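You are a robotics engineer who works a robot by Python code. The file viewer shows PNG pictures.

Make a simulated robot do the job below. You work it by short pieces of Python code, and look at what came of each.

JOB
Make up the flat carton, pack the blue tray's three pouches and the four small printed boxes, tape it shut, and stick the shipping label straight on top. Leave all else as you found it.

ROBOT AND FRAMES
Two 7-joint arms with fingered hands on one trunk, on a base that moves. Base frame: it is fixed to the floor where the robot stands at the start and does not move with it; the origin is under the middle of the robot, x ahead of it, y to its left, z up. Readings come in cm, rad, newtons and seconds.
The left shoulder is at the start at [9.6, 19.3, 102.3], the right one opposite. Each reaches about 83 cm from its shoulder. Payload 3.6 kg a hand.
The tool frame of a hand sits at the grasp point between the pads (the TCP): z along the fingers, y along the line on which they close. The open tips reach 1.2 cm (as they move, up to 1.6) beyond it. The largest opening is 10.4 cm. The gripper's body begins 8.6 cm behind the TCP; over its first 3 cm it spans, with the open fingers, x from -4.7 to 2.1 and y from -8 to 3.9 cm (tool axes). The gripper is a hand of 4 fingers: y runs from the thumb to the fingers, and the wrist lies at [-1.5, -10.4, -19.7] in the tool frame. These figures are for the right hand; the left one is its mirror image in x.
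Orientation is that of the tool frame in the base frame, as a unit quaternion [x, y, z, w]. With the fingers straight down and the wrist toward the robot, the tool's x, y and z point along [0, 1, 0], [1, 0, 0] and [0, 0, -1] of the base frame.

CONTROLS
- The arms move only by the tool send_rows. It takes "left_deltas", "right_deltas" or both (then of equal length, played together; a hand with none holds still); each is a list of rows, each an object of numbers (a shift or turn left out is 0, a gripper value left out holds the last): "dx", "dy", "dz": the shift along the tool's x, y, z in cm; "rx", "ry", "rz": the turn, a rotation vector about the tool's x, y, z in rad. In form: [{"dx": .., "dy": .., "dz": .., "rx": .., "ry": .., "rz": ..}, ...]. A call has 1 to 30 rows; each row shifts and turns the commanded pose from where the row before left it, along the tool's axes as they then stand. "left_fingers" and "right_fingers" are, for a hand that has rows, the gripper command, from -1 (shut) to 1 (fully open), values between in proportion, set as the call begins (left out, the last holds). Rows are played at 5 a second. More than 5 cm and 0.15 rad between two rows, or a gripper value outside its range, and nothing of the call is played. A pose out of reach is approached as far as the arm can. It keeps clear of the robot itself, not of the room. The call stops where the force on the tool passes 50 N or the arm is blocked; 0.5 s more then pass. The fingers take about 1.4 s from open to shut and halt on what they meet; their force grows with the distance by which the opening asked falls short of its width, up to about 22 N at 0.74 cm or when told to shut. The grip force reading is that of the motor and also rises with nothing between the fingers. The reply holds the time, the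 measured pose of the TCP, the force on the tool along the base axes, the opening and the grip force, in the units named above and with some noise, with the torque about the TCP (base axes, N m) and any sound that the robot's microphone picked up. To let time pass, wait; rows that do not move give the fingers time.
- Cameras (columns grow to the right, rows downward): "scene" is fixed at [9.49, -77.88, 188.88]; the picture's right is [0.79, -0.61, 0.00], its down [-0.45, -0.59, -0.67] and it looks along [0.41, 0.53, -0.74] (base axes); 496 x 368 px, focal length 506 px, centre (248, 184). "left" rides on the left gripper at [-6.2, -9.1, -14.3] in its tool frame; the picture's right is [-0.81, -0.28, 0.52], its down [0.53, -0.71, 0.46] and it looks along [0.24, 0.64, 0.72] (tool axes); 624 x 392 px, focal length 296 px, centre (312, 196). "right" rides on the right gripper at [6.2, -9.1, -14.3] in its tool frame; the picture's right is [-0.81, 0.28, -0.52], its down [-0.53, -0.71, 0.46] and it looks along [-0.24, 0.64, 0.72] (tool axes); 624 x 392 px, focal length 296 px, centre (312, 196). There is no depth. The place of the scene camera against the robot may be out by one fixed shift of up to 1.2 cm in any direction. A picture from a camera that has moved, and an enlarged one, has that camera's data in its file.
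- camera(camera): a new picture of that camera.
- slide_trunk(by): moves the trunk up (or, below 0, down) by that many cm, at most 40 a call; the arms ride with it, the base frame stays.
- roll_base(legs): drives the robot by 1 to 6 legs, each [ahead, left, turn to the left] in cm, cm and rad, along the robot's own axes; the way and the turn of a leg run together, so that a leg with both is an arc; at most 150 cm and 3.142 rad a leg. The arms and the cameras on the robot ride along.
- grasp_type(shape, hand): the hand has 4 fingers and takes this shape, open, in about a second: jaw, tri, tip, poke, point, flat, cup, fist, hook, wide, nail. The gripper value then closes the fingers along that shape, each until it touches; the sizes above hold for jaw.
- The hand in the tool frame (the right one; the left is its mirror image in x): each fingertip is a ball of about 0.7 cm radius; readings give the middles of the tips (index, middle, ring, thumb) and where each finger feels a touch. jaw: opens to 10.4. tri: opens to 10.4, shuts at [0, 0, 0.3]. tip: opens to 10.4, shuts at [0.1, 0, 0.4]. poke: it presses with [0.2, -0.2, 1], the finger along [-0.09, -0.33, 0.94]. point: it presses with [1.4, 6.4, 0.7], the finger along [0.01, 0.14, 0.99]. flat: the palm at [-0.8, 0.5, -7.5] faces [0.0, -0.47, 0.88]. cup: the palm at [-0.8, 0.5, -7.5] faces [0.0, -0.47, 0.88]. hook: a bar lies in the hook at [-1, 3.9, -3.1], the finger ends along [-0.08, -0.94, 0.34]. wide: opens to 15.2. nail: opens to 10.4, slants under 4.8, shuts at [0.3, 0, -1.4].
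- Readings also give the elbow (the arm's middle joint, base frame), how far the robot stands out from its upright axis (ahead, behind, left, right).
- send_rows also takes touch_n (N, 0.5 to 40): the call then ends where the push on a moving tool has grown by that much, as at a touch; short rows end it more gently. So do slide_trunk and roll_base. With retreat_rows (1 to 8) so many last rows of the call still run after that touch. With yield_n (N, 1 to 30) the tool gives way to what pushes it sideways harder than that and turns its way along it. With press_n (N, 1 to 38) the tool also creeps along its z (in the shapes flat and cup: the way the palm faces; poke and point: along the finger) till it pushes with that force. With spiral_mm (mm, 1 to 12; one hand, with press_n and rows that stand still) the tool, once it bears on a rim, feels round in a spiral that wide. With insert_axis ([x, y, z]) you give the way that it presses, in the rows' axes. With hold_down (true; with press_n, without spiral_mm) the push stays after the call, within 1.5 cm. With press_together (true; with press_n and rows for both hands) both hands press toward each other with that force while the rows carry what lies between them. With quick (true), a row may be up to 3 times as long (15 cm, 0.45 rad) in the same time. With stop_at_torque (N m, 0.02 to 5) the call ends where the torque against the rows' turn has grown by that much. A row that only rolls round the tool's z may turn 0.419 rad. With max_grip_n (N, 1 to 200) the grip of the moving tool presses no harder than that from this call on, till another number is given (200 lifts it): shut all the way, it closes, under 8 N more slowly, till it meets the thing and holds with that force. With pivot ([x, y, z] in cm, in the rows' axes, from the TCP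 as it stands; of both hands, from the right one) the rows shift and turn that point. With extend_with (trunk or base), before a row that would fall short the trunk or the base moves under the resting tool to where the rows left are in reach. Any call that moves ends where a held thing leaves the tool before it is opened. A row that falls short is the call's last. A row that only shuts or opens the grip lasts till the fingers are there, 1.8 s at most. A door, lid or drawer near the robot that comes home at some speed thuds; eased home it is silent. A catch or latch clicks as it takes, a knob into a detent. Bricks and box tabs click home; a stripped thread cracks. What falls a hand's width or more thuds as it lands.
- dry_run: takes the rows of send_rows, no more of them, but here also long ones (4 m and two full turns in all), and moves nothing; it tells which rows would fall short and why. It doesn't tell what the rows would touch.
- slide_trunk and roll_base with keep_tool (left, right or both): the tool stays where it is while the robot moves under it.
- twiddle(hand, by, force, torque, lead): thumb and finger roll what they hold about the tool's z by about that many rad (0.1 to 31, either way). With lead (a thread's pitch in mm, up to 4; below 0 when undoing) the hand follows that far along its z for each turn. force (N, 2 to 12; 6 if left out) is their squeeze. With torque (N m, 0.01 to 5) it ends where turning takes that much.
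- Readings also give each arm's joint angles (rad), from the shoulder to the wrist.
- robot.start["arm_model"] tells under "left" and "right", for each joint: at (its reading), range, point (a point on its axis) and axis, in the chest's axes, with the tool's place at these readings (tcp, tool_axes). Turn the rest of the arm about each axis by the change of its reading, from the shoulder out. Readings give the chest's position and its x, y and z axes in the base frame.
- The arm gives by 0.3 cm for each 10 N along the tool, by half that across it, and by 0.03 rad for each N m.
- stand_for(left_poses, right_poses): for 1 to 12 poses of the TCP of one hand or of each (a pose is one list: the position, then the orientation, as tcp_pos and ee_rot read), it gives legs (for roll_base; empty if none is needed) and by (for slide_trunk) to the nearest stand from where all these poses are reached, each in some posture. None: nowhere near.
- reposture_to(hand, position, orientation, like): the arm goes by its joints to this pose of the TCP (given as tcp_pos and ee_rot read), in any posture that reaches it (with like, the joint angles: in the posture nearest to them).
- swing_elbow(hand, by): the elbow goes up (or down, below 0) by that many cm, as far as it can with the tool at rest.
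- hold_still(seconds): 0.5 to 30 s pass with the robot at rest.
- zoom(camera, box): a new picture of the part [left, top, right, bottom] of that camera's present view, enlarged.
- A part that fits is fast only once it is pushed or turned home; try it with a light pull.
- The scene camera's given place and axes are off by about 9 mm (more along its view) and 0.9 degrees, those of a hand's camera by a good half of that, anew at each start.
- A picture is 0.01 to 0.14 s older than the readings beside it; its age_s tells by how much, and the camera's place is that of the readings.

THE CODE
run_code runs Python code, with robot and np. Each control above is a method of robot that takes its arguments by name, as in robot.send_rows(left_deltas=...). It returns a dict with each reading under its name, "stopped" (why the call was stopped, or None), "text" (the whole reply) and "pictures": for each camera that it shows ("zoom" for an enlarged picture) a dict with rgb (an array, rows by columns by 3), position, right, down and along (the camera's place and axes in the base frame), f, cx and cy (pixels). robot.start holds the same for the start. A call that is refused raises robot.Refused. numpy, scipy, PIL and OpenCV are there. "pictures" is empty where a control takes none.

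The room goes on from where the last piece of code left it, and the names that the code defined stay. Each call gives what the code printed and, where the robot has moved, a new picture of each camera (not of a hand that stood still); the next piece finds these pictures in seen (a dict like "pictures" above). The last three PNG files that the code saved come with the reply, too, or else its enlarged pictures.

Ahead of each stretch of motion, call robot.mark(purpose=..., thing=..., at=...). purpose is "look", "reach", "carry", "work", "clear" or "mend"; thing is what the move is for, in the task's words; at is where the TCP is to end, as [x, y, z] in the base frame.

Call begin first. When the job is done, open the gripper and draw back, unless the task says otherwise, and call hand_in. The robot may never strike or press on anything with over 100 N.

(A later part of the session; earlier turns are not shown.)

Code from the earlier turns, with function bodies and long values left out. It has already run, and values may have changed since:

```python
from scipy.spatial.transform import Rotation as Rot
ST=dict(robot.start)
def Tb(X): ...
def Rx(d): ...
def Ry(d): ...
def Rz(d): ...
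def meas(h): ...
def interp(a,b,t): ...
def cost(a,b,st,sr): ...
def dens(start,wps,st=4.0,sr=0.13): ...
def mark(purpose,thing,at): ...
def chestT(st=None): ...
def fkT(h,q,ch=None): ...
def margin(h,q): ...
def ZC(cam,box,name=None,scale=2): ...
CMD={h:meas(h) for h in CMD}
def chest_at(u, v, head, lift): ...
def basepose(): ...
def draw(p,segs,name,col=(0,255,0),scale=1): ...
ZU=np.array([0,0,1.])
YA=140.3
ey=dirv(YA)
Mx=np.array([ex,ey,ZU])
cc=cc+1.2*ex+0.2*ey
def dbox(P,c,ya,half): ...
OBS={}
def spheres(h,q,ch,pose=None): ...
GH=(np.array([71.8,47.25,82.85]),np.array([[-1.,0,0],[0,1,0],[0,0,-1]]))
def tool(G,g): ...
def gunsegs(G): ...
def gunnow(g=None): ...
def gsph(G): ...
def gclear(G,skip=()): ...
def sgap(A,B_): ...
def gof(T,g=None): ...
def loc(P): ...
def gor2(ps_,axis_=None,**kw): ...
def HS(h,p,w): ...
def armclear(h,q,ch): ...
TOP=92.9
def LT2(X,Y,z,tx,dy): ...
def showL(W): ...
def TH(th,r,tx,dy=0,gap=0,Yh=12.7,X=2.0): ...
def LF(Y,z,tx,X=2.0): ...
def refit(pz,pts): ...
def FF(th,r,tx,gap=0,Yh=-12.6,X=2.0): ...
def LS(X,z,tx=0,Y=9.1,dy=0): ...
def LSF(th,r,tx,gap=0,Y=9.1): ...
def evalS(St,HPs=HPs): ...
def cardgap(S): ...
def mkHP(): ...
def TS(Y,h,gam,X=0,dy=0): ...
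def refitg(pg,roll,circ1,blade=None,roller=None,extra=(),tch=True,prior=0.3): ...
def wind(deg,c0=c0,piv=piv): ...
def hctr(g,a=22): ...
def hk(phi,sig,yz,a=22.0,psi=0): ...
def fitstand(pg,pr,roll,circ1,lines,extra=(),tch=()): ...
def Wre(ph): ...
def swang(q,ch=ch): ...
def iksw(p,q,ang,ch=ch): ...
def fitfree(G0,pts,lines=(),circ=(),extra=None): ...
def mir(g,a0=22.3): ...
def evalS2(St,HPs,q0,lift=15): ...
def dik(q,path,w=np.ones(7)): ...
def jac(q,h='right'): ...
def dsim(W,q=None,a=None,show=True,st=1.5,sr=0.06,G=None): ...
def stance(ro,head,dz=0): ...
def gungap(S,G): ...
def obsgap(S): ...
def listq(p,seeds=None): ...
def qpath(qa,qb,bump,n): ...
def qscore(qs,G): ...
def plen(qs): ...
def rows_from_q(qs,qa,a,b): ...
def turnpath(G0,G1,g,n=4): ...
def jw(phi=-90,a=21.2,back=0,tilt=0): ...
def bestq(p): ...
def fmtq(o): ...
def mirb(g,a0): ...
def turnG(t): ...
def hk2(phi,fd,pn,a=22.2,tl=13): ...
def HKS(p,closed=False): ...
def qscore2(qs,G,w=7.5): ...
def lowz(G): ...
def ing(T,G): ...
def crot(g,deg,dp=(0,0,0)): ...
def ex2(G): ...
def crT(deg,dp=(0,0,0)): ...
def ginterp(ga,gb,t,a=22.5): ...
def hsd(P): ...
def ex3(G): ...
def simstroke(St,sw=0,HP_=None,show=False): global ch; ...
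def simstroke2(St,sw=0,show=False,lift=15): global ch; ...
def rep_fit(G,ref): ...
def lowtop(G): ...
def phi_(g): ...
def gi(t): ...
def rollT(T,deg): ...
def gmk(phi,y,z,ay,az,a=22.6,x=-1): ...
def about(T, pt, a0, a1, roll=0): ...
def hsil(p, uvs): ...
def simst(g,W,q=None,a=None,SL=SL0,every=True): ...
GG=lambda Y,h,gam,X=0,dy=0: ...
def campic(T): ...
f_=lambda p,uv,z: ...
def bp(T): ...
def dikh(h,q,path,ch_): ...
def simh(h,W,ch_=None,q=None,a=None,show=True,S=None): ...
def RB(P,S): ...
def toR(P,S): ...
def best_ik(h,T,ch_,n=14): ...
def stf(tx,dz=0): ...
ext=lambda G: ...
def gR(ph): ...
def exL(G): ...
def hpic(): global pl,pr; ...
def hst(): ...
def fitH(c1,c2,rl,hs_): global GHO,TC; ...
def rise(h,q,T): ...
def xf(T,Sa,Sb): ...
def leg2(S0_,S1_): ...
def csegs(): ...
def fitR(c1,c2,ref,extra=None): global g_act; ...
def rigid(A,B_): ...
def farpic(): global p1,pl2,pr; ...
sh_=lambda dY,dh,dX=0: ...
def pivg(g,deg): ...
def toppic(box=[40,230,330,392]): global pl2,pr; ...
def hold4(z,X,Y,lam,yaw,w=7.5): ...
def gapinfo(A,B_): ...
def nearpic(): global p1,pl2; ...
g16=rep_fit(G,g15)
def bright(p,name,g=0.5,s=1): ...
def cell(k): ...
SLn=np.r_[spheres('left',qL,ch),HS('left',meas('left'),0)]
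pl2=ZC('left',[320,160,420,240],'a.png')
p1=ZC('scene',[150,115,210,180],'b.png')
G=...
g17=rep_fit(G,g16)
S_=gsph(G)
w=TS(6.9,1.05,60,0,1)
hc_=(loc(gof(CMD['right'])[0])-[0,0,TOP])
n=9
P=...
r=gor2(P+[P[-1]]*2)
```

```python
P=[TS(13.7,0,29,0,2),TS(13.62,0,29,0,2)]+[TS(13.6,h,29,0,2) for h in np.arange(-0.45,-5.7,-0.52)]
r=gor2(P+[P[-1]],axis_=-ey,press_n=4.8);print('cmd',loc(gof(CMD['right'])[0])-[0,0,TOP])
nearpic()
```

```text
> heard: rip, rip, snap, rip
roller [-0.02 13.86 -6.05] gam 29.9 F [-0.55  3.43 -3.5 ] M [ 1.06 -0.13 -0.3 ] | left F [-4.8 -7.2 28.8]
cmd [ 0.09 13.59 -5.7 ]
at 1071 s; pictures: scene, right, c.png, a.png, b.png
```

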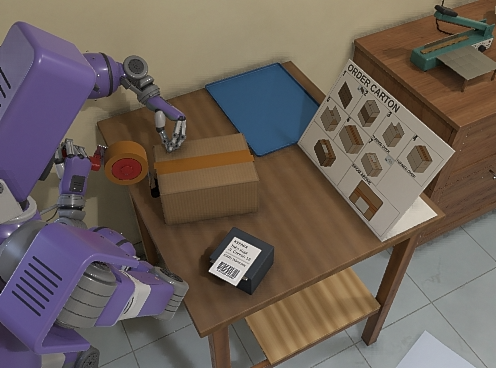

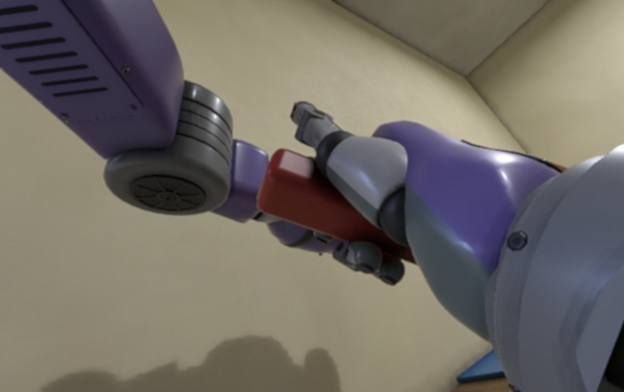

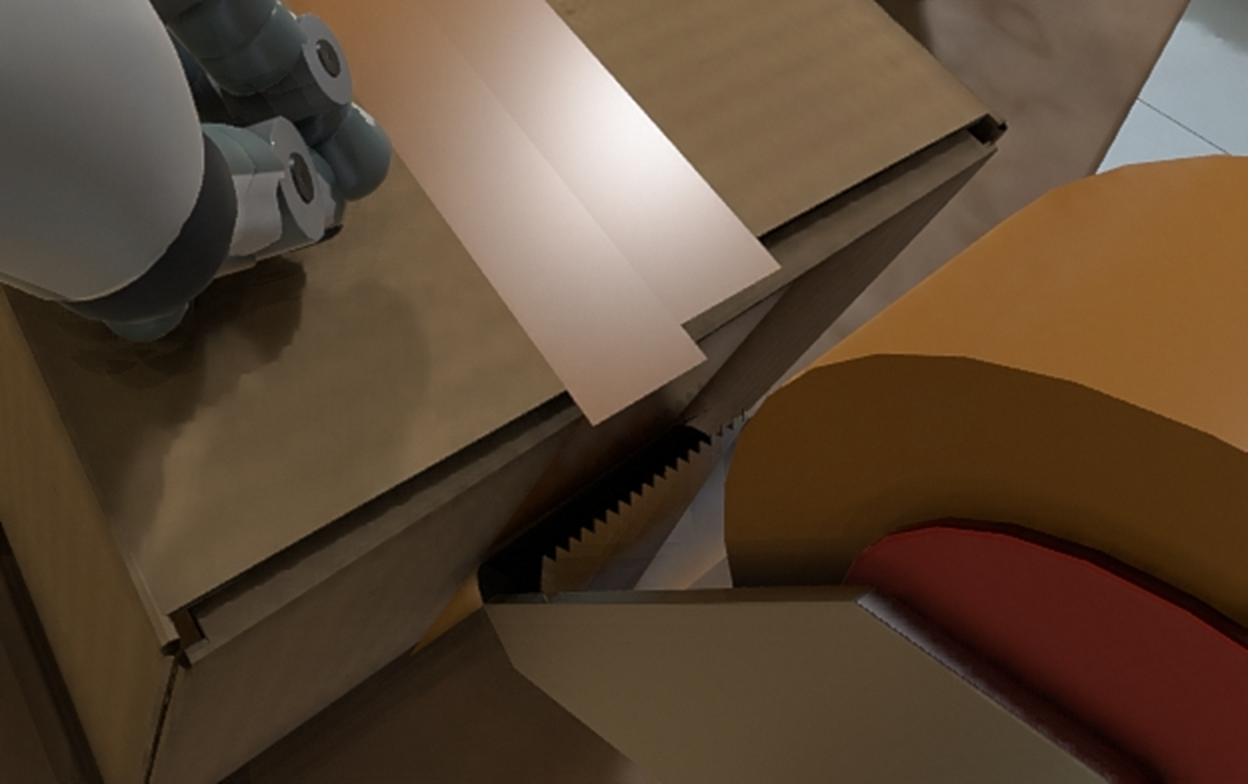

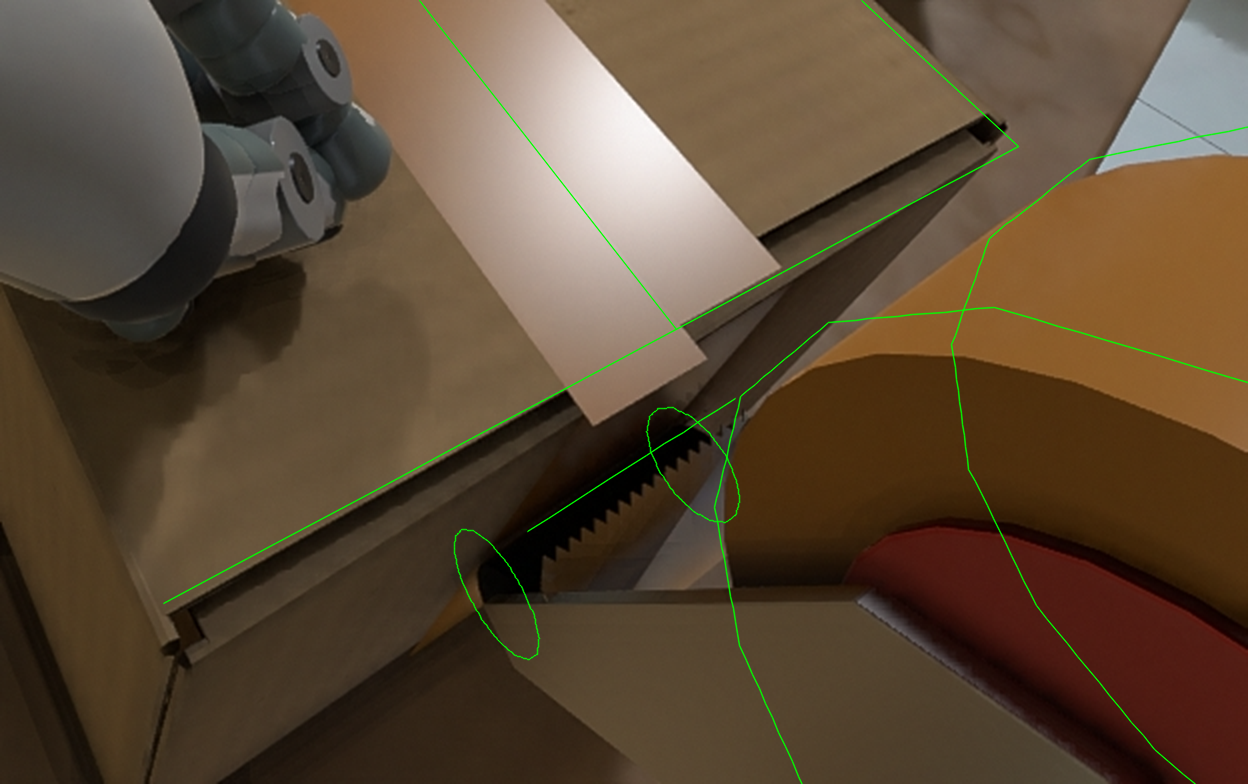

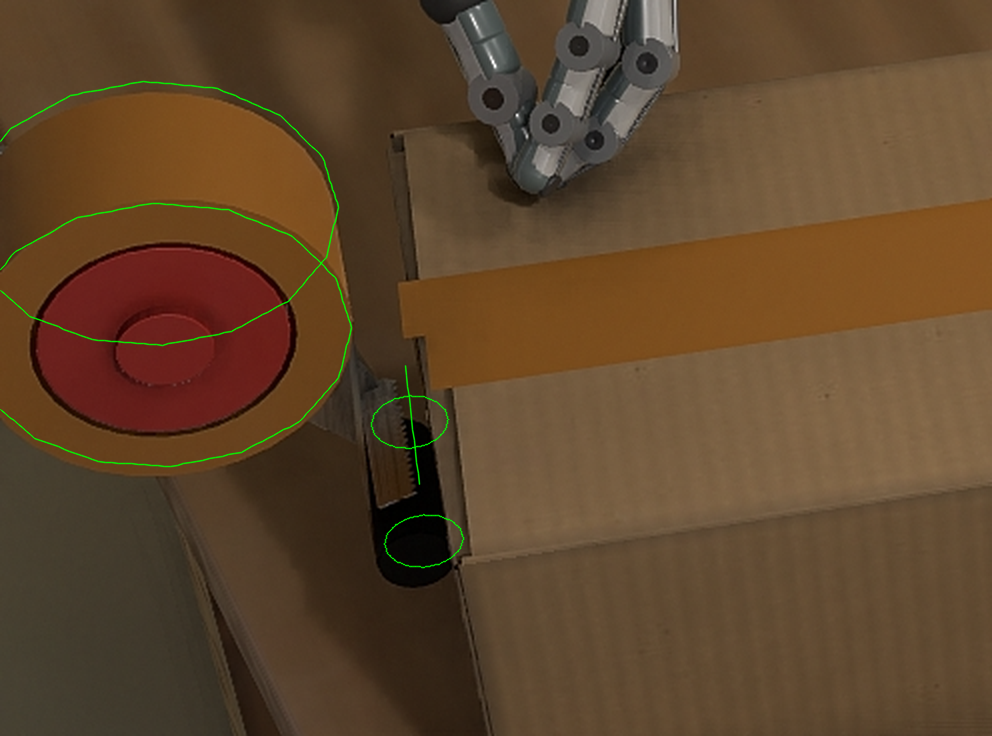

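```python
mark('work','tape gun: tilt to cut the tape',TS(13.9,-5.8,50)[0])
P=[TS(13.75+0.02*i,-5.8,29+2.7*i,0,2) for i in range(1,9)]
r=gor2(P+[P[-1]]);nearpic()
```

```text
> heard: snap
roller [ 0.06 13.86 -5.58] gam 51.0 F [ 0.31  2.87 -4.  ] M [ 0.88 -0.11 -0.2 ] | left F [-3.7 -6.7 28.5]
at 1073 s; pictures: scene, right, c.png, a.png, b.png
```

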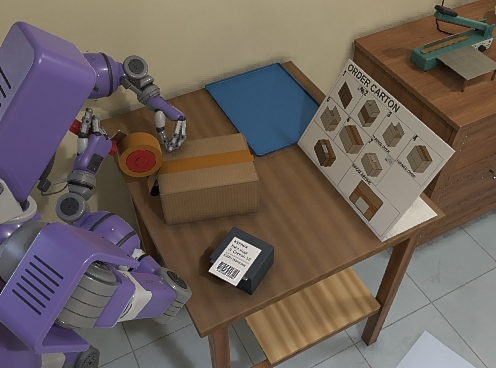

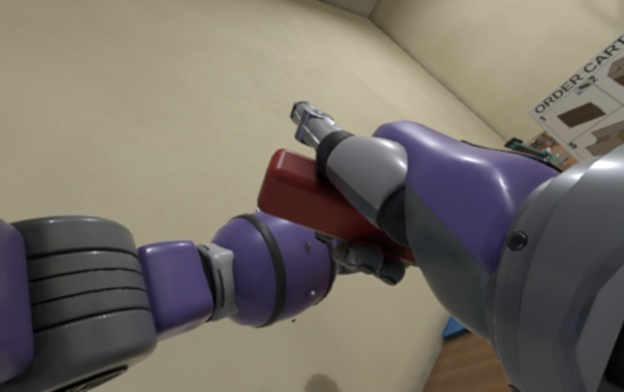

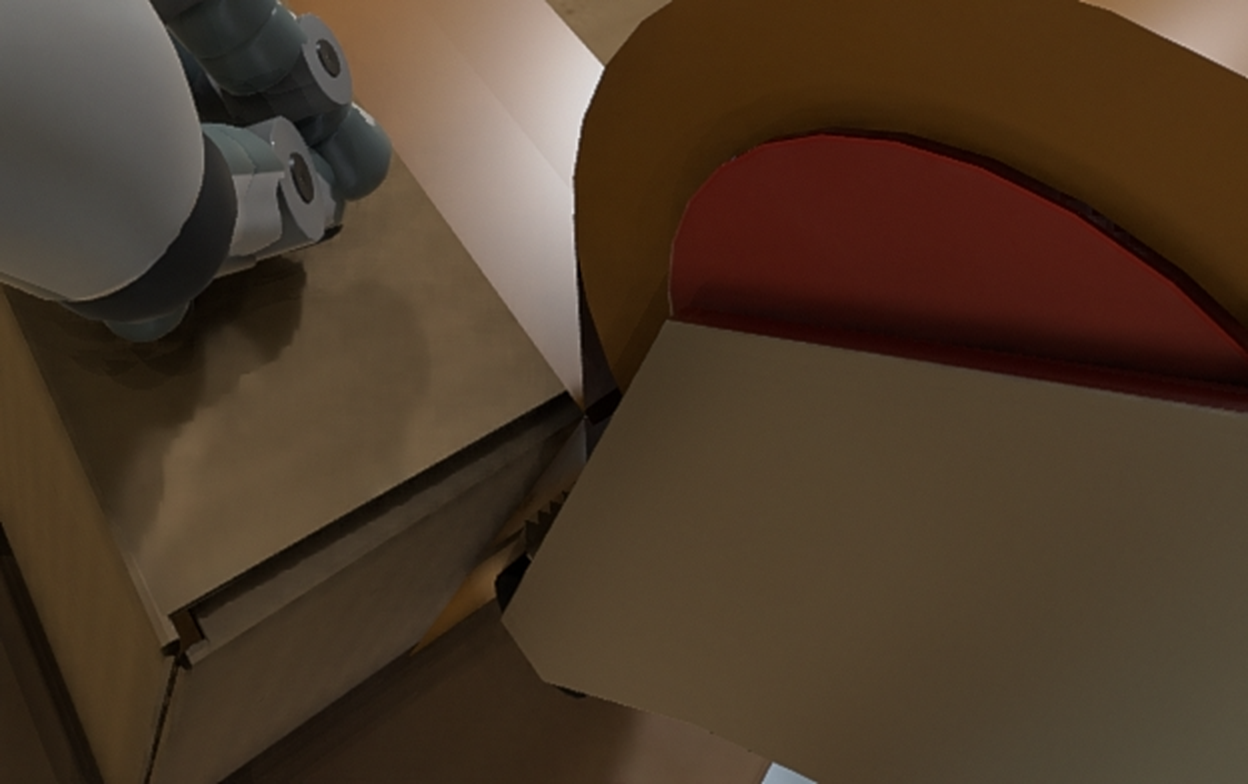

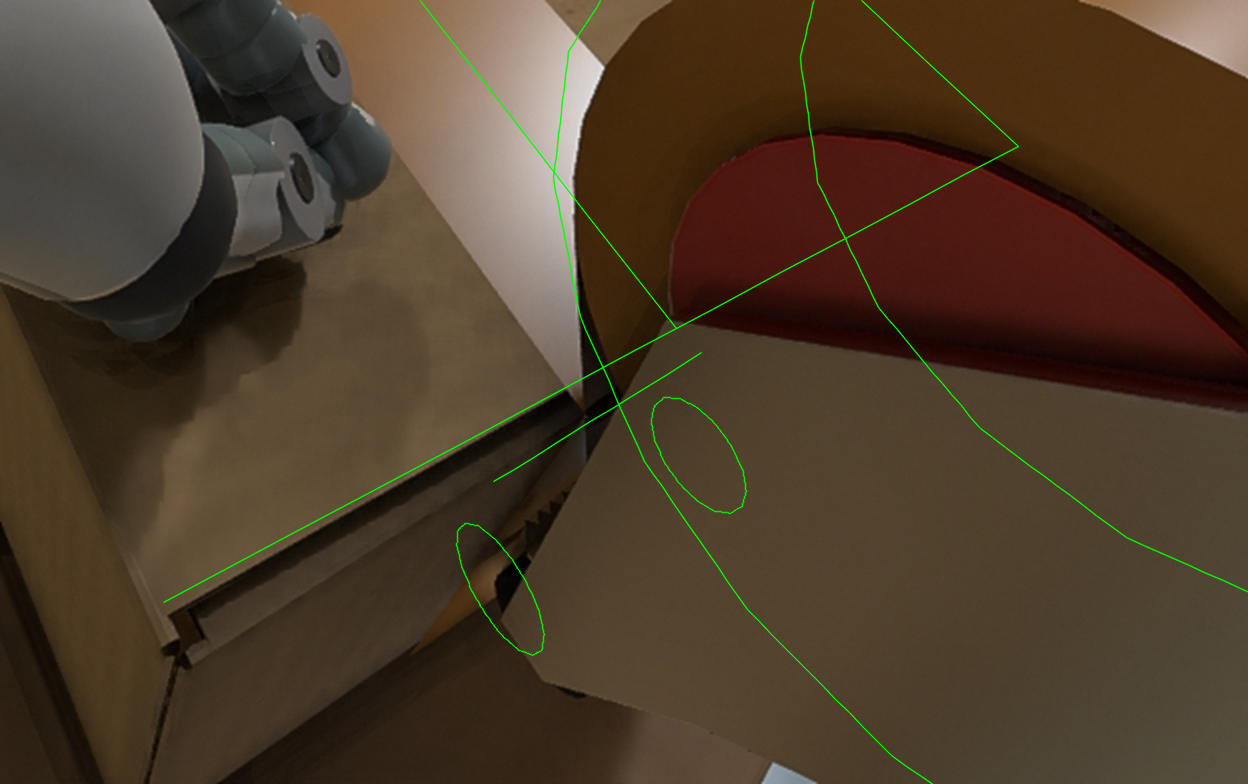

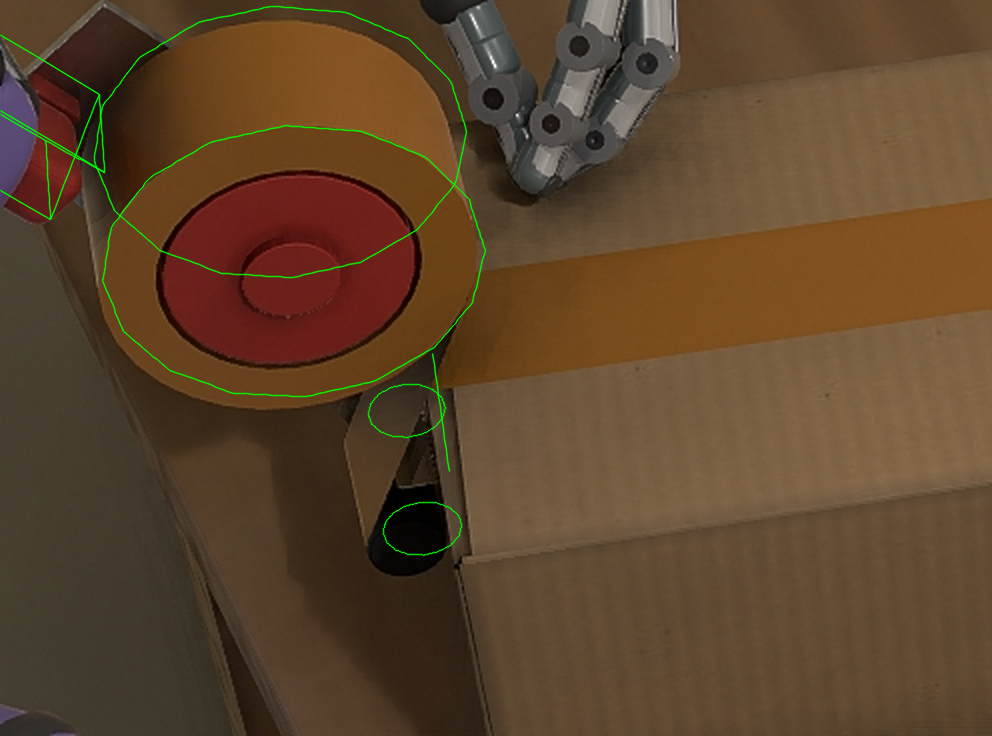

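```python
S0=basepose();print(S0)
qR=np.array(ST['right_joint angles']);qL=np.array(ST['left_joint angles']);ch=chestT()
print('L',qL,Tb(ST['left_elbow']),meas('left'));print('R',qR,Tb(ST['right_elbow']))
OBS['carton']=((cc[0],cc[1],86.5),YA,(13,9.25,6.5))
def home(pitch=7,yaw=0,dv=-1.2,du=0,dz=0,roll=0):
    R_=Rz(yaw)@GH[1];piv=np.array([-0.8,0,2.85]);p0=GH[0]+GH[1]@np.array([11,5,0])+[du,dv,0]-R_@np.array([11,5,0])
    Rn=R_@Ry(pitch)@Rx(roll);return (p0+R_@piv-Rn@piv+[0,0,dz],Rn)
G=home();print(G);T=tool(G,g17);print(T[0],'low',(HKS(T)[:,2]-HKS(T)[:,3]).min(),(HKS(T,True)[:,2]-HKS(T,True)[:,3]).min(),'vmax',(HKS(T)[:,1]+HKS(T)[:,3]).max())
for S_ in[(3.4,0,25),(3.4,6,25),(2.8,12.3,25),(4,4,35),(4,8,35),(4,0,45),(4,6,45)]:
    c_=chest_at(*S_,15);o=best_ik('right',T,c_,8)
    print(S_,[(m,q.tolist(),armclear('right',q,c_)) for m,q in o[:2]])
print(ST.get('stands out'),[l for l in r['text'].split('\n') if 'stands' in l])
```

```text
(np.float64(3.4420418405911484), np.float64(-9.377294277541893), np.float64(24.955268909506064))
L [ 2.03  0.59 -1.81  1.01 -0.51  1.22  2.53] [ 20.6   36.05 114.96] (array([49.85, 22.31, 94.74]), array([[ 0.38,  0.85, -0.35],
       [ 0.65, -0.52, -0.56],
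       [-0.66, -0.02, -0.75]]))
R [ 1.03  0.04 -1.38  1.96 -1.29 -1.06  2.57] [ 32.7  -15.51  89.96]
(array([72.15, 46.05, 82.93]), array([[-0.99,  0.  , -0.12],
       [ 0.  ,  1.  ,  0.  ],
       [ 0.12,  0.  , -0.99]]))
[46.45 48.83 81.09] low 80.57209661905718 81.28074414193185 vmax 56.26773106038978
(3.4, 0, 25) []
(3.4, 6, 25) []
(2.8, 12.3, 25) [(0.4, [1.61, 0.0, -1.27, 0.87, 1.49, -1.0, -0.2], (2.7, 'carton')), (0.0, [1.29, -0.4, -0.08, 0.87, 0.37, -1.44, -0.55], (1.5, 'carton'))]
(4, 4, 35) [(0.33, [1.64, -0.07, -1.16, 0.61, 1.45, -0.98, -0.25], (3.4, 'carton')), (0.15, [1.47, -0.25, -0.35, 0.61, -2.45, 1.21, 2.76], (2.0, 'carton'))]
(4, 8, 35) [(0.54, [1.59, 0.14, -1.22, 0.96, 1.42, -0.97, -0.07], (2.5, 'carton')), (0.17, [1.3, -0.15, -0.37, 0.96, -2.46, 1.35, 2.83], (-0.3, 'carton'))]
(4, 0, 45) [(0.48, [1.63, 0.08, -1.13, 0.64, 1.44, -0.95, -0.18], (2.8, 'carton')), (0.22, [1.46, -0.14, -0.22, 0.65, -2.52, 1.21, 2.78], (1.6, 'carton'))]
(4, 6, 45) [(0.76, [1.57, 0.36, -1.22, 1.11, 1.42, -0.93, 0.04], (2.4, 'carton')), (0.14, [1.22, -0.04, -0.2, 1.11, -2.53, 1.42, 2.86], (-1.5, 'carton'))]
[65.4, 26.0, 41.0, 26.0] ['stands out: [65.4, 26.0, 41.0, 26.0]']
at 1073 s; pictures: none, as the robot has not moved
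```

```python
Lm=meas('left');S1=(4,8,35);c1=chest_at(*S1,15)
ch=chestT();print(ch[0],chest_at(*S0,15)[0])
for Pp,rz,ry in[((38,20,112),0,0),((36,24,108),15,0),((34,26,104),25,0),((30,28,104),35,0),((40,22,120),10,0)]:
    W=[(Lm[0]+[0,0,4],Lm[1]),(Lm[0]+[-3,5,10],Lm[1]),(RB(Pp,S0),Rz(rz)@Lm[1])]
    q,E,M=simh('left',W,a=Lm,show=False);pts=np.array(fkT('left',q,c1)[2]);Sx=np.r_[spheres('left',q,c1),HS('left',xf(W[-1],S0,S1),0)]
    print(Pp,q.round(2),'E%.1f M%.2f'%(E,M),'elbow@S1',pts[3].round(0),'wrist',pts[5].round(0),'vmax',(Sx[:,1]+Sx[:,3]).max().round(1),'umax',(Sx[:,0]+Sx[:,3]).max().round(1))
print('right')
G0=gof(CMD['right'])
Ga=GG(17.5,-3,50)
Ta=xf(tool(Ga,g17),S0,S1);qa,_,_=simh('right',[tool(Ga,g17)],show=True)
print(gof(Ta))
Gh=home(dz=6)
W=[interp(Ta,tool(Gh,g17),t) for t in(.2,.4,.6,.8,1)]+[tool(home(),g17)]
q,E,M=simh('right',W,c1,qa,Ta)
for w in W:print(gof(w)[0].round(0),gclear(gof(w)))
```

```text
[  8.31  -7.32 117.79] [  8.52  -7.01 117.57]
(38, 20, 112) [ 2.48  1.28 -1.79  1.8  -0.56  1.37  2.92] E0.0 M0.08 elbow@S1 [ -9.  58. 121.] wrist [ 19.  63. 126.] vmax 68.2 umax 29.7
(36, 24, 108) [ 2.84  1.54 -2.21  1.95 -0.69  1.24  2.99] E0.5 M0.01 elbow@S1 [-16.  56. 118.] wrist [ 11.  64. 121.] vmax 68.9 umax 24.4
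(34, 26, 104) [ 1.95  1.75 -1.44  2.09 -0.74  1.09  2.99] E0.0 M0.00 elbow@S1 [-21.  52. 117.] wrist [  6.  63. 118.] vmax 67.4 umax 20.8
(30, 28, 104) [ 1.18  2.14 -1.    2.23 -0.29  0.82  2.57] E1.5 M0.00 elbow@S1 [-24.  46. 129.] wrist [ -1.  60. 118.] vmax 64.7 umax 15.7
(40, 22, 120) [ 2.9   1.2  -2.12  1.62 -0.44  1.4   2.99] E1.3 M0.01 elbow@S1 [ -9.  57. 126.] wrist [ 18.  66. 133.] vmax 71.0 umax 29.3
right
   right [ 28.  29. 111.] [ 1.  -0.1 -1.4  1.9 -1.3 -1.1  2.4] e0.0 m0.31 (6.4, 'table') elb [ 30. -12.  90.]
(array([34.88, 43.05, 89.9 ]), array([[-0.64,  0.76,  0.14],
       [ 0.09, -0.1 ,  0.99],
       [ 0.77,  0.64, -0.  ]]))
   right [ 27.  50. 106.] [ 1.2  0.2 -1.3  2.1 -0.8 -0.9  2.2] e0.0 m0.36 (-0.4, 'carton') elb [39.  5. 93.]
   right [ 32.  49. 101.] [ 1.4  0.4 -1.4  2.1 -0.3 -0.7  2.1] e0.0 m0.40 (-0.7, 'carton') elb [ 47.   2. 100.]
   right [36. 49. 97.] [ 1.8  0.5 -1.7  1.9  0.2 -0.5  1.9] e0.0 m0.45 (3.4, 'carton') elb [ 51.   2. 110.]
   right [41. 49. 92.] [ 2.3  0.3 -2.3  1.6  0.7  0.   1.8] e0.0 m0.29 (8.6, 'carton') elb [ 49.   9. 122.]
   right [46. 49. 87.] [ 2.3 -0.  -2.5  1.1 -0.   0.5  2.5] e0.0 m0.03 (10.2, 'carton') elb [ 45.  16. 121.]
   right [46. 49. 81.] [ 2.1 -0.  -2.5  1.  -0.   0.5  2.5] e0.0 m0.05 (7.5, 'carton') elb [ 45.  17. 116.]
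[43. 40. 89.] (7.3, 'table')
[52. 39. 89.] (7.0, 'table')
[59. 39. 90.] (7.0, 'table')
[66. 42. 90.] (6.9, 'table')
[72. 46. 89.] (4.0, 'wall')
[72. 46. 83.] (-0.0, 'table')
at 1073 s; pictures: none, as the robot has not moved
```

```python
pa=ZC('scene',[195,220,290,300],'a.png');pb=ZC('scene',[325,160,405,235],'b.png');pc=ZC('left',[400,120,520,200],'c.png')
```

```text
at 1073 s; pictures: a.png, b.png, c.png
```

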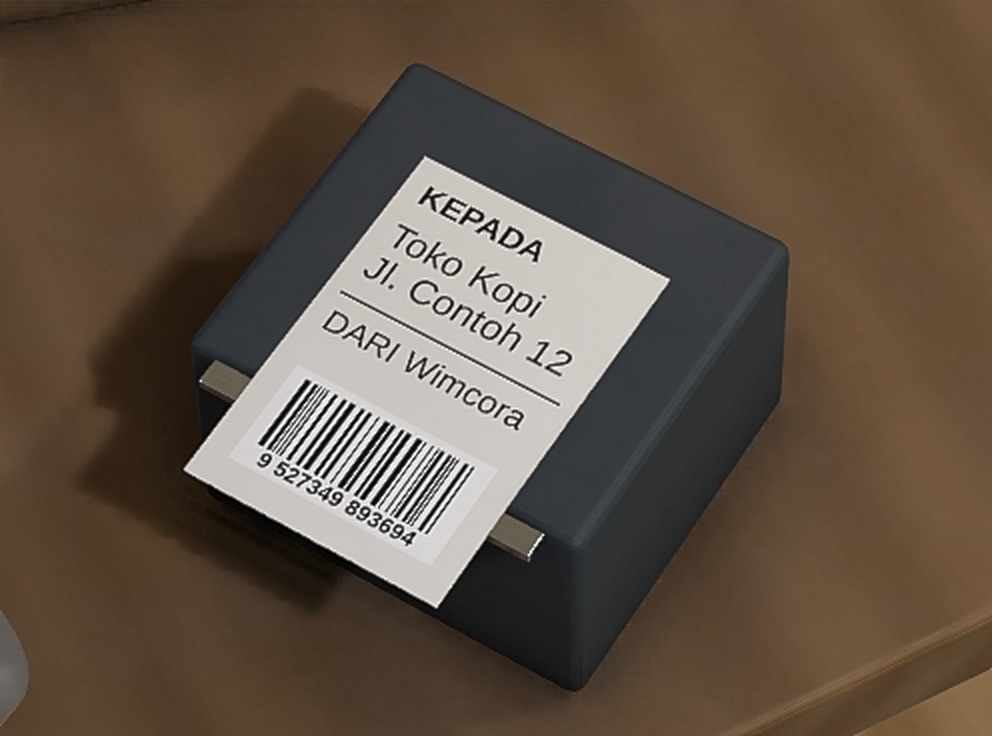

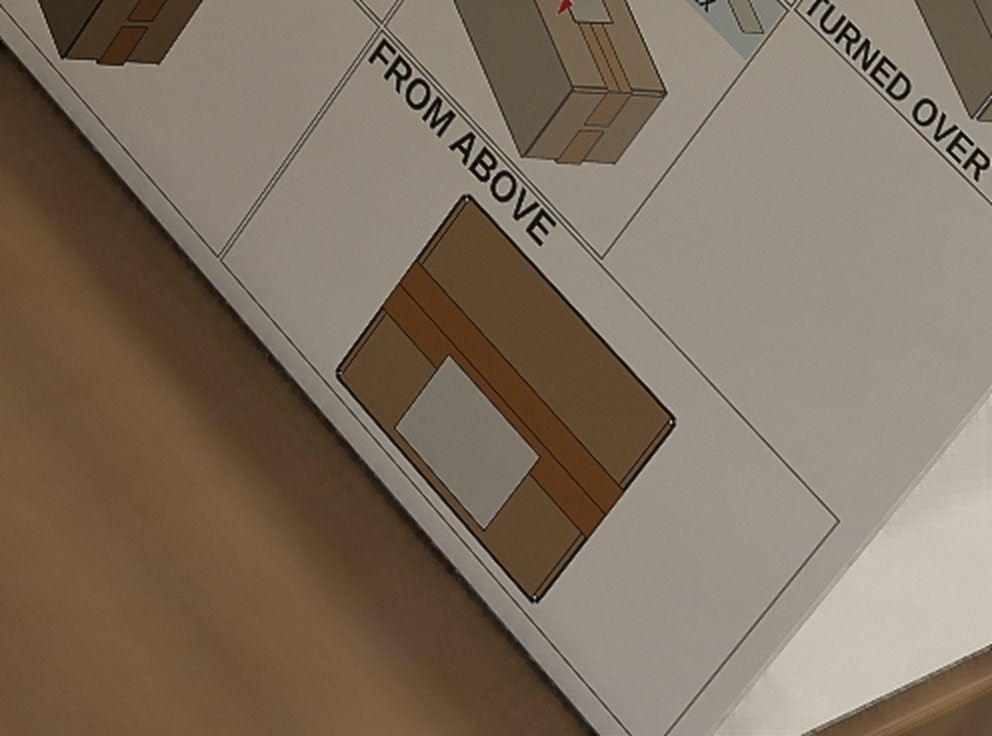

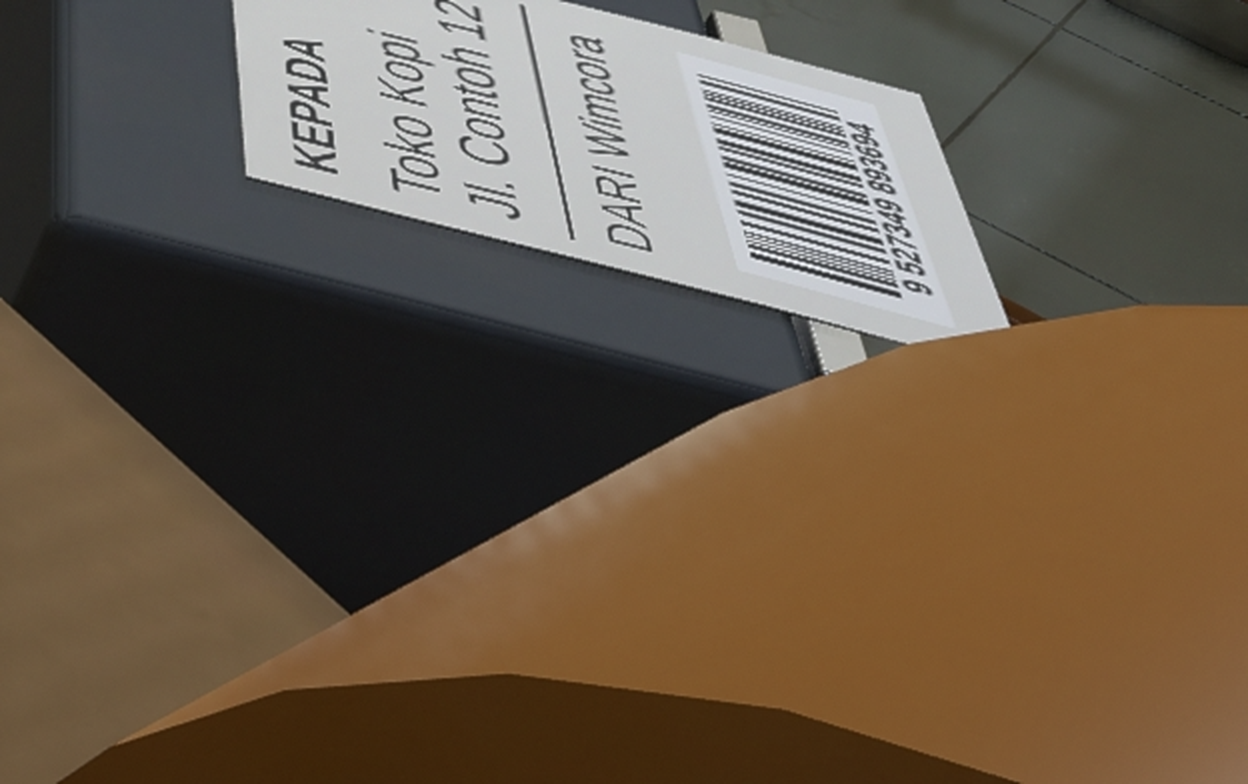

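```python
pb=ZC('scene',[355,135,410,180],'a.png');pb2=ZC('scene',[300,55,460,240],'b.png');print([l for l in r['text'].split('\n') if 'trunk' in l])
```

```text
['trunk travel left (down, up): [-40.1, 13.5]']
at 1073 s; pictures: a.png, b.png
```

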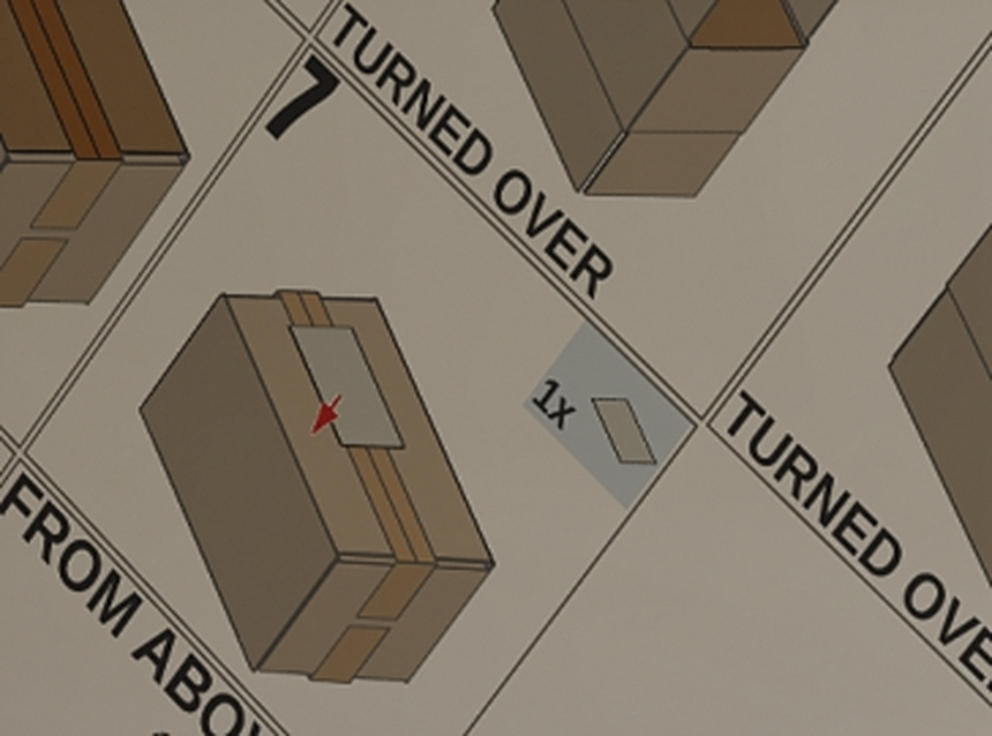

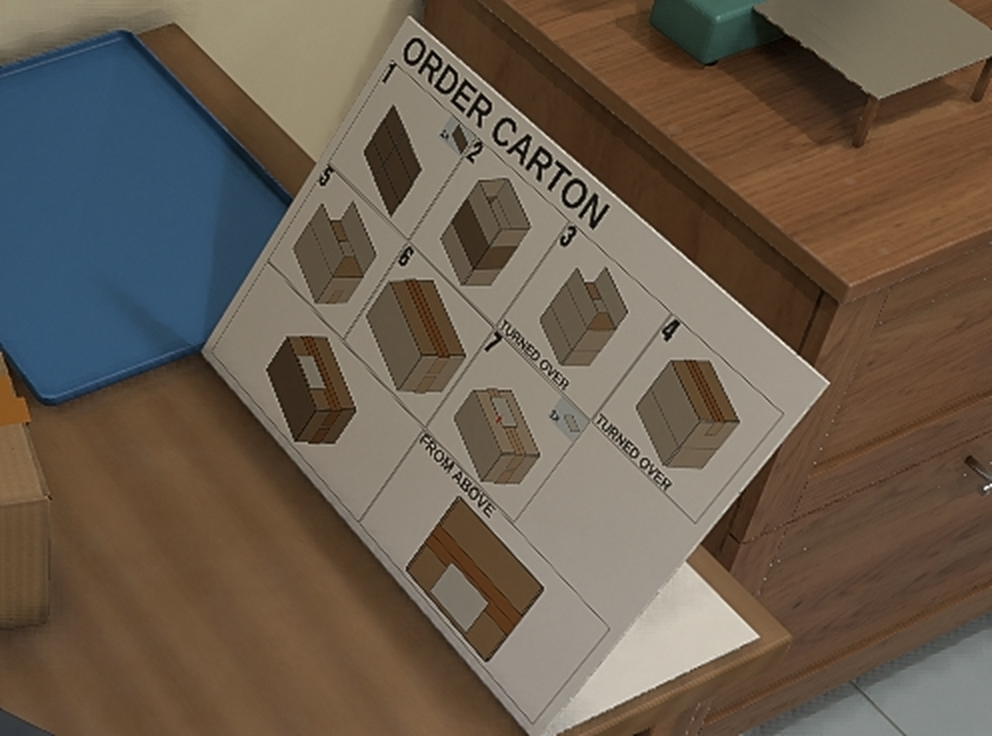

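```python
ch=chestT()
def allS(h,q,c_,T,gun=False):
    if h=='left': return np.r_[spheres(h,q,c_),HS(h,T,0)]
    return np.r_[spheres(h,q,c_),HKS(T,True),gsph(gof(T,g17))]
def obsgap(S,skip=()): return min((round(float((dbox(S[:,:3],*o)-S[:,3]).min()),1),k) for k,o in OBS.items() if k not in skip)
WLs={}
for Pp,rz,rx in[((54,4,126),0,0),((54,0,126),-15,0),((50,0,126),-25,0),((55,-3,122),-25,0),((52,2,130),-20,0)]:
    W=[(Lm[0]+[0,0,4],Lm[1]),(Lm[0]+[0,3,12],Lm[1]),(RB(Pp,S0),Rz(rz)@Lm[1])]
    q,E,M=simh('left',W,a=Lm,show=False);pts=np.array(fkT('left',q,c1)[2]);Sx=allS('left',q,c1,xf(W[-1],S0,S1));WLs[Pp]=(W,q)
    print(Pp,q.round(2),'E%.1f M%.2f'%(E,M),'elbow@S1',pts[3].round(0),'wrist',pts[5].round(0),'vmax',(Sx[:,1]+Sx[:,3]).max().round(1),'zmin',(Sx[:,2]-Sx[:,3]).min().round(1))
def evalR(S1,Gm,sw=0,show=False):
    c1=chest_at(*S1,15);Ta=tool(GG(16.5,-4.5,50),g17);Tm=tool(Gm,g17)
    ps1=dens(CMD['right'],[Ta,Tm],2,0.08);o1=dikh('right',qR,ps1,ch);cl=[obsgap(allS('right',x,ch,p)) for x,p in list(zip(o1,ps1))[3:]]
    q=o1[-1]
    for t in(.33,.66,1):
        S_=tuple(np.array(S0)*(1-t)+np.array(S1)*t);cl.append(obsgap(allS('right',q,chest_at(*S_,15),xf(Tm,S0,S_))))
    Tb_=xf(Tm,S0,S1);ps2=dens(Tb_,[tool(home(dz=5),g17)],2,0.08);o2=dikh('right',q,ps2,c1);cl+=[obsgap(allS('right',x,c1,p),('table','wall')) for x,p in zip(o2,ps2)]
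    ps3=dens(ps2[-1],[tool(home(),g17)],2,0.08);o3=dikh('right',o2[-1],ps3,c1);cl+=[armclear('right',o3[-1],c1)]
    E=max(np.linalg.norm(fkT('right',x,c1)[0]-p[0]) for x,p in zip(o2+o3,ps2+ps3));M=min(margin('right',x) for x in o1+o2+o3)
    dq=np.abs(np.diff(np.array(o1+o2+o3),axis=0)).max()
    return min(cl),round(E,2),round(M,2),round(dq,2),o3[-1].round(1),(ps1,o1,ps2,o2,ps3,o3)
Gup=home(dz=5)
for S_ in[(4,8,35),(4,10,30),(4,5,42),(6,8,35),(6,4,40)]:
  for f_,dp in[(0.0,(0,0,0)),(0.3,(0,0,3)),(0.5,(0,0,6)),(0.5,(-4,0,10))]:
    Tend=xf(tool(Gup,g17),S_,S0);Tm=interp(tool(GG(17.5,-3,50),g17),Tend,f_);Tm=(Tm[0]+dp,Tm[1]);Gm=gof(Tm,g17)
    print(S_,f_,dp,evalR(S_,Gm)[:5])
```

```text
(54, 4, 126) [ 2.53  0.39 -1.72  0.76 -0.41  1.58  2.97] E0.0 M0.04 elbow@S1 [ 16.  51. 130.] wrist [ 42.  60. 140.] vmax 64.4 zmin 115.3
(54, 0, 126) [ 2.49  0.15 -1.73  0.44 -0.34  1.81  2.78] E1.3 M0.05 elbow@S1 [ 21.  46. 129.] wrist [ 46.  57. 139.] vmax 61.6 zmin 115.2
(50, 0, 126) [ 2.59  0.05 -2.27  0.4   0.18  1.94  2.58] E0.3 M0.07 elbow@S1 [ 22.  43. 131.] wrist [ 48.  54. 140.] vmax 59.3 zmin 115.6
(55, -3, 122) [ 2.51  0.01 -2.47  0.32  0.35  1.86  2.51] E3.1 M0.00 elbow@S1 [ 24.  44. 128.] wrist [ 48.  56. 136.] vmax 61.3 zmin 114.9
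(52, 2, 130) [ 2.52  0.07 -1.66  0.28 -0.36  1.97  2.76] E1.9 M0.03 elbow@S1 [ 23.  44. 130.] wrist [ 46.  56. 143.] vmax 62.0 zmin 115.5
(4, 8, 35) 0.0 (0, 0, 0) ((-0.7, 'carton'), np.float64(0.0), 0.04, np.float64(0.53), array([ 2.1, -0. , -2.5,  1. , -0. ,  0.5,  2.5]))
(4, 8, 35) 0.3 (0, 0, 3) ((-4.4, 'carton'), np.float64(0.0), 0.03, np.float64(0.49), array([ 2.1, -0. , -2.5,  1. ,  0. ,  0.5,  2.4]))
(4, 8, 35) 0.5 (0, 0, 6) ((-4.5, 'carton'), np.float64(0.0), 0.03, np.float64(0.69), array([ 2.1, -0. , -2.5,  1. ,  0. ,  0.5,  2.5]))
(4, 8, 35) 0.5 (-4, 0, 10) ((-3.2, 'carton'), np.float64(0.0), 0.3, np.float64(0.36), array([ 1.9,  0.1, -1.8,  1. ,  2. , -0.7, -0.1]))
(4, 10, 30) 0.0 (0, 0, 0) ((-0.5, 'carton'), np.float64(0.0), 0.01, np.float64(0.49), array([ 2.1, -0.1, -2.6,  0.9,  0.1,  0.5,  2.4]))
(4, 10, 30) 0.3 (0, 0, 3) ((-4.1, 'carton'), np.float64(0.0), 0.01, np.float64(0.47), array([ 2.1, -0.1, -2.5,  0.9,  0.1,  0.5,  2.4]))
(4, 10, 30) 0.5 (0, 0, 6) ((-4.2, 'carton'), np.float64(0.0), 0.03, np.float64(0.66), array([ 2.1, -0.1, -2.5,  0.9,  0. ,  0.5,  2.4]))
(4, 10, 30) 0.5 (-4, 0, 10) ((-2.8, 'carton'), np.float64(2.15), 0.32, np.float64(0.52), array([ 1.7,  0.1, -1.6,  0.9,  1.7, -0.8, -0.1]))
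(4, 5, 42) 0.0 (0, 0, 0) ((-1.0, 'carton'), np.float64(0.0), 0.01, np.float64(0.64), array([ 2.1,  0.1, -2.5,  1. , -0. ,  0.5,  2.5]))
(4, 5, 42) 0.3 (0, 0, 3) ((-4.8, 'carton'), np.float64(0.02), 0.0, np.float64(0.6), array([ 2.1,  0.1, -2.5,  1. , -0. ,  0.5,  2.5]))
(4, 5, 42) 0.5 (0, 0, 6) ((-4.8, 'carton'), np.float64(0.0), 0.03, np.float64(0.62), array([ 2.1,  0.1, -2.5,  1. , -0.1,  0.5,  2.5]))
(4, 5, 42) 0.5 (-4, 0, 10) ((-3.3, 'carton'), np.float64(0.0), 0.28, np.float64(0.21), array([ 1.8,  0.3, -1.8,  1. ,  1.9, -0.7, -0.1]))
(6, 8, 35) 0.0 (0, 0, 0) ((-1.9, 'carton'), np.float64(0.0), 0.04, np.float64(0.74), array([ 2.2, -0. , -2.5,  1.1,  0. ,  0.4,  2.5]))
(6, 8, 35) 0.3 (0, 0, 3) ((-4.2, 'carton'), np.float64(0.0), 0.01, np.float64(0.65), array([ 2.2, -0. , -2.5,  1.1,  0. ,  0.4,  2.5]))
(6, 8, 35) 0.5 (0, 0, 6) ((-4.3, 'carton'), np.float64(0.0), 0.13, np.float64(1.24), array([ 2.1, -0. , -2.4,  1.1, -0.2,  0.4,  2.6]))
(6, 8, 35) 0.5 (-4, 0, 10) ((-3.0, 'carton'), np.float64(0.0), 0.3, np.float64(0.26), array([ 1.9,  0.2, -1.8,  1.1,  1.9, -0.6, -0. ]))
(6, 4, 40) 0.0 (0, 0, 0) ((-1.3, 'carton'), np.float64(0.0), 0.04, np.float64(0.73), array([ 2.1, -0. , -2.5,  0.9, -0.1,  0.5,  2.6]))
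(6, 4, 40) 0.3 (0, 0, 3) ((-4.5, 'carton'), np.float64(26.42), 0.2, np.float64(1.21), array([ 1.7,  0.2, -1.4,  0.9,  1.5, -0.9,  0. ]))
(6, 4, 40) 0.5 (0, 0, 6) ((-4.7, 'carton'), np.float64(0.0), 0.05, np.float64(0.76), array([ 2.1, -0. , -2.5,  0.9, -0.1,  0.5,  2.6]))
(6, 4, 40) 0.5 (-4, 0, 10) ((-3.2, 'carton'), np.float64(0.0), 0.31, np.float64(0.2), array([ 1.8,  0.2, -1.8,  0.9,  1.9, -0.7, -0. ]))
at 1073 s; pictures: none, as the robot has not moved
```

```python
import time
rs_=np.random.default_rng(1)
Ta=tool(GG(16.5,-4.5,50),g17)
def mkR(x):
    S_=(4,x[0],x[1]);Tend=tool(home(dz=4),g17)
    Tm=interp(tool(GG(17.5,-3,50),g17),xf(Tend,S_,S0),x[2]);Tm=(Tm[0]+x[3:6],Rot.from_rotvec(np.radians(x[6:9])).as_matrix()@Tm[1])
    Tb_=xf(Tm,S0,S_);T2=interp(Tb_,Tend,0.55);T2=(T2[0]+x[9:12],Rot.from_rotvec(np.radians(x[12:15])).as_matrix()@T2[1])
    return S_,Tm,Tb_,T2,Tend
def evR(x,st=4,sr=0.16):
    S_,Tm,Tb_,T2,Tend=mkR(x);c_=chest_at(*S_,15)
    ps1=dens(Ta,[Tm],st,sr);o1=dikh('right',qR,[Ta]+ps1,ch)[1:];SS=[allS('right',q,ch,p) for q,p in zip(o1,ps1)];q=o1[-1]
    for t in(.5,1):
        s=tuple(np.array(S0)*(1-t)+np.array(S_)*t);SS.append(allS('right',q,chest_at(*s,15),xf(Tm,S0,s)))
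    cl=[obsgap(s)[0] for s in SS]
    ps2=dens(Tb_,[T2,Tend],st,sr)+[tool(home(),g17)];o2=dikh('right',q,ps2,c_);S2=[allS('right',q,c_,p) for q,p in zip(o2,ps2)]
    cl+=[obsgap(s,('table','wall'))[0] for s in S2]+[obsgap(s)[0]+0.5 for s in S2[:-2]]
    E=max(np.linalg.norm(fkT('right',q,c_)[0]-p[0]) for q,p in zip(o2,ps2));M=min(margin('right',q) for q in o1+o2);dq=np.abs(np.diff(np.array(o1+o2),axis=0)).max()
    L=cost(Ta,Tm,4,0.16)+cost(Tb_,T2,4,0.16)+cost(T2,Tend,4,0.16)
    sc=min(min(cl[1:]),3)+8*min(M,0.25)-3*E-3*max(dq-0.4,0)-0.12*L-0.04*x[0]-0.02*abs(x[1]-30)
    return sc,min(cl[1:]),M,E,dq,L,o2[-1],(SS,S2,o1,o2)
best=None;t0=time.time()
x0=np.array([9,33,0.4,-6,0,12,0,0,0,0,0,8,0,0,0.]);sd=np.array([2,4,.12,3,3,3,8,8,8,3,3,3,8,8,8])
it=0
while time.time()-t0<50:
    x=x0 if best is None else best[1]+rs_.standard_normal(15)*sd*(rs_.random(15)<0.4)*(1 if it<150 else 0.5);it+=1
    x[2]=np.clip(x[2],0,0.9);e=evR(x)
    if best is None or e[0]>best[0][0]:best=(e,x.copy())
print(it,best[1].round(1),[np.round(v,2) for v in best[0][:7]])
S_,Tm,Tb_,T2,Tend=mkR(best[1])
for T in(Tm,Tb_,T2,Tend):print(T[0].round(0),gof(T)[0].round(0),gof(T)[1].T.round(2).tolist())
```

```text
559 [  4.4  33.    0.4 -11.8   5.4  19.3  15.4  -1.2  -3.2  -4.9   0.9   3.    7.4 -21.1 -16.7] [np.float64(2.38), np.float64(2.3), np.float64(0.26), np.float64(0.0), np.float64(0.39), np.float64(14.03), array([ 1.74, -0.11, -1.49,  0.53,  1.81, -0.88, -0.3 ])]
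[ 26.  34. 119.] [ 45.  23. 105.] [[-0.79, 0.25, 0.56], [0.61, 0.25, 0.75], [0.04, 0.93, -0.35]]
[ 21.  51. 119.] [ 40.  42. 105.] [[-0.82, 0.13, 0.56], [0.57, 0.34, 0.75], [-0.09, 0.93, -0.35]]
[ 30.  51. 103.] [ 51.  36. 106.] [[-0.92, 0.39, -0.01], [0.29, 0.69, 0.66], [0.26, 0.6, -0.75]]
[46. 49. 85.] [72. 46. 87.] [[-0.99, -0.0, 0.12], [0.0, 1.0, -0.0], [-0.12, 0.0, -0.99]]
at 1073 s; pictures: none, as the robot has not moved
```

```python
xb=best[1].copy();xb[0]=5.5;eb=evR(xb,2.5,0.1);print([np.round(v,2) for v in eb[:7]])
S1,Tm,Tb_,T2,Tend=mkR(xb);c1=chest_at(*S1,15);SS,S2,o1,o2=eb[7]
RA=np.vstack(SS[:-2]);RBs=np.vstack(S2)
def evL(q):
    P,R_=fkT('left',q,ch)[:2];T=(P,R_);A=allS('left',q,ch,T);Bq=allS('left',q,c1,xf(T,S0,S1))
    g=min(sgap(A,RA),sgap(Bq,RBs));vm=(Bq[:,1]+Bq[:,3]).max();m=margin('left',q)
    return min(g,5)-max(vm-56,0)*1.5+10*min(m,0.3)-1.5*np.linalg.norm(q-qL),g,vm,m,T
bl=None;t0=time.time();it=0
while time.time()-t0<25:
    q=qL+np.array([.5,-.3,0,0,0,-.5,0]) if bl is None else bl[1]+rs_.standard_normal(7)*0.25*(rs_.random(7)<0.5)*(1 if it<300 else 0.3);it+=1
    e=evL(q)
    if bl is None or e[0]>bl[0][0]:bl=(e,q)
print(it,bl[1].round(2),[np.round(v,2) for v in bl[0][:4]],bl[0][4],np.array(fkT('left',bl[1],c1)[2])[[3,5]].round(0))
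```

```text
[np.float64(1.24), np.float64(1.2), np.float64(0.27), np.float64(0.0), np.float64(0.26), np.float64(14.03), array([ 1.73, -0.03, -1.5 ,  0.68,  1.77, -0.86, -0.22])]
3708 [ 2.74  0.66 -1.22  1.22 -0.52  1.22  2.53] [np.float64(5.88), np.float64(5.0), np.float64(56.01), np.float64(0.23)] (array([ 39.91,  11.94, 148.27]), array([[ 0.87,  0.25,  0.43],
       [ 0.46, -0.73, -0.5 ],
       [ 0.19,  0.63, -0.75]])) [[  7.  51. 134.]
 [ 25.  49. 156.]]
at 1073 s; pictures: none, as the robot has not moved
```

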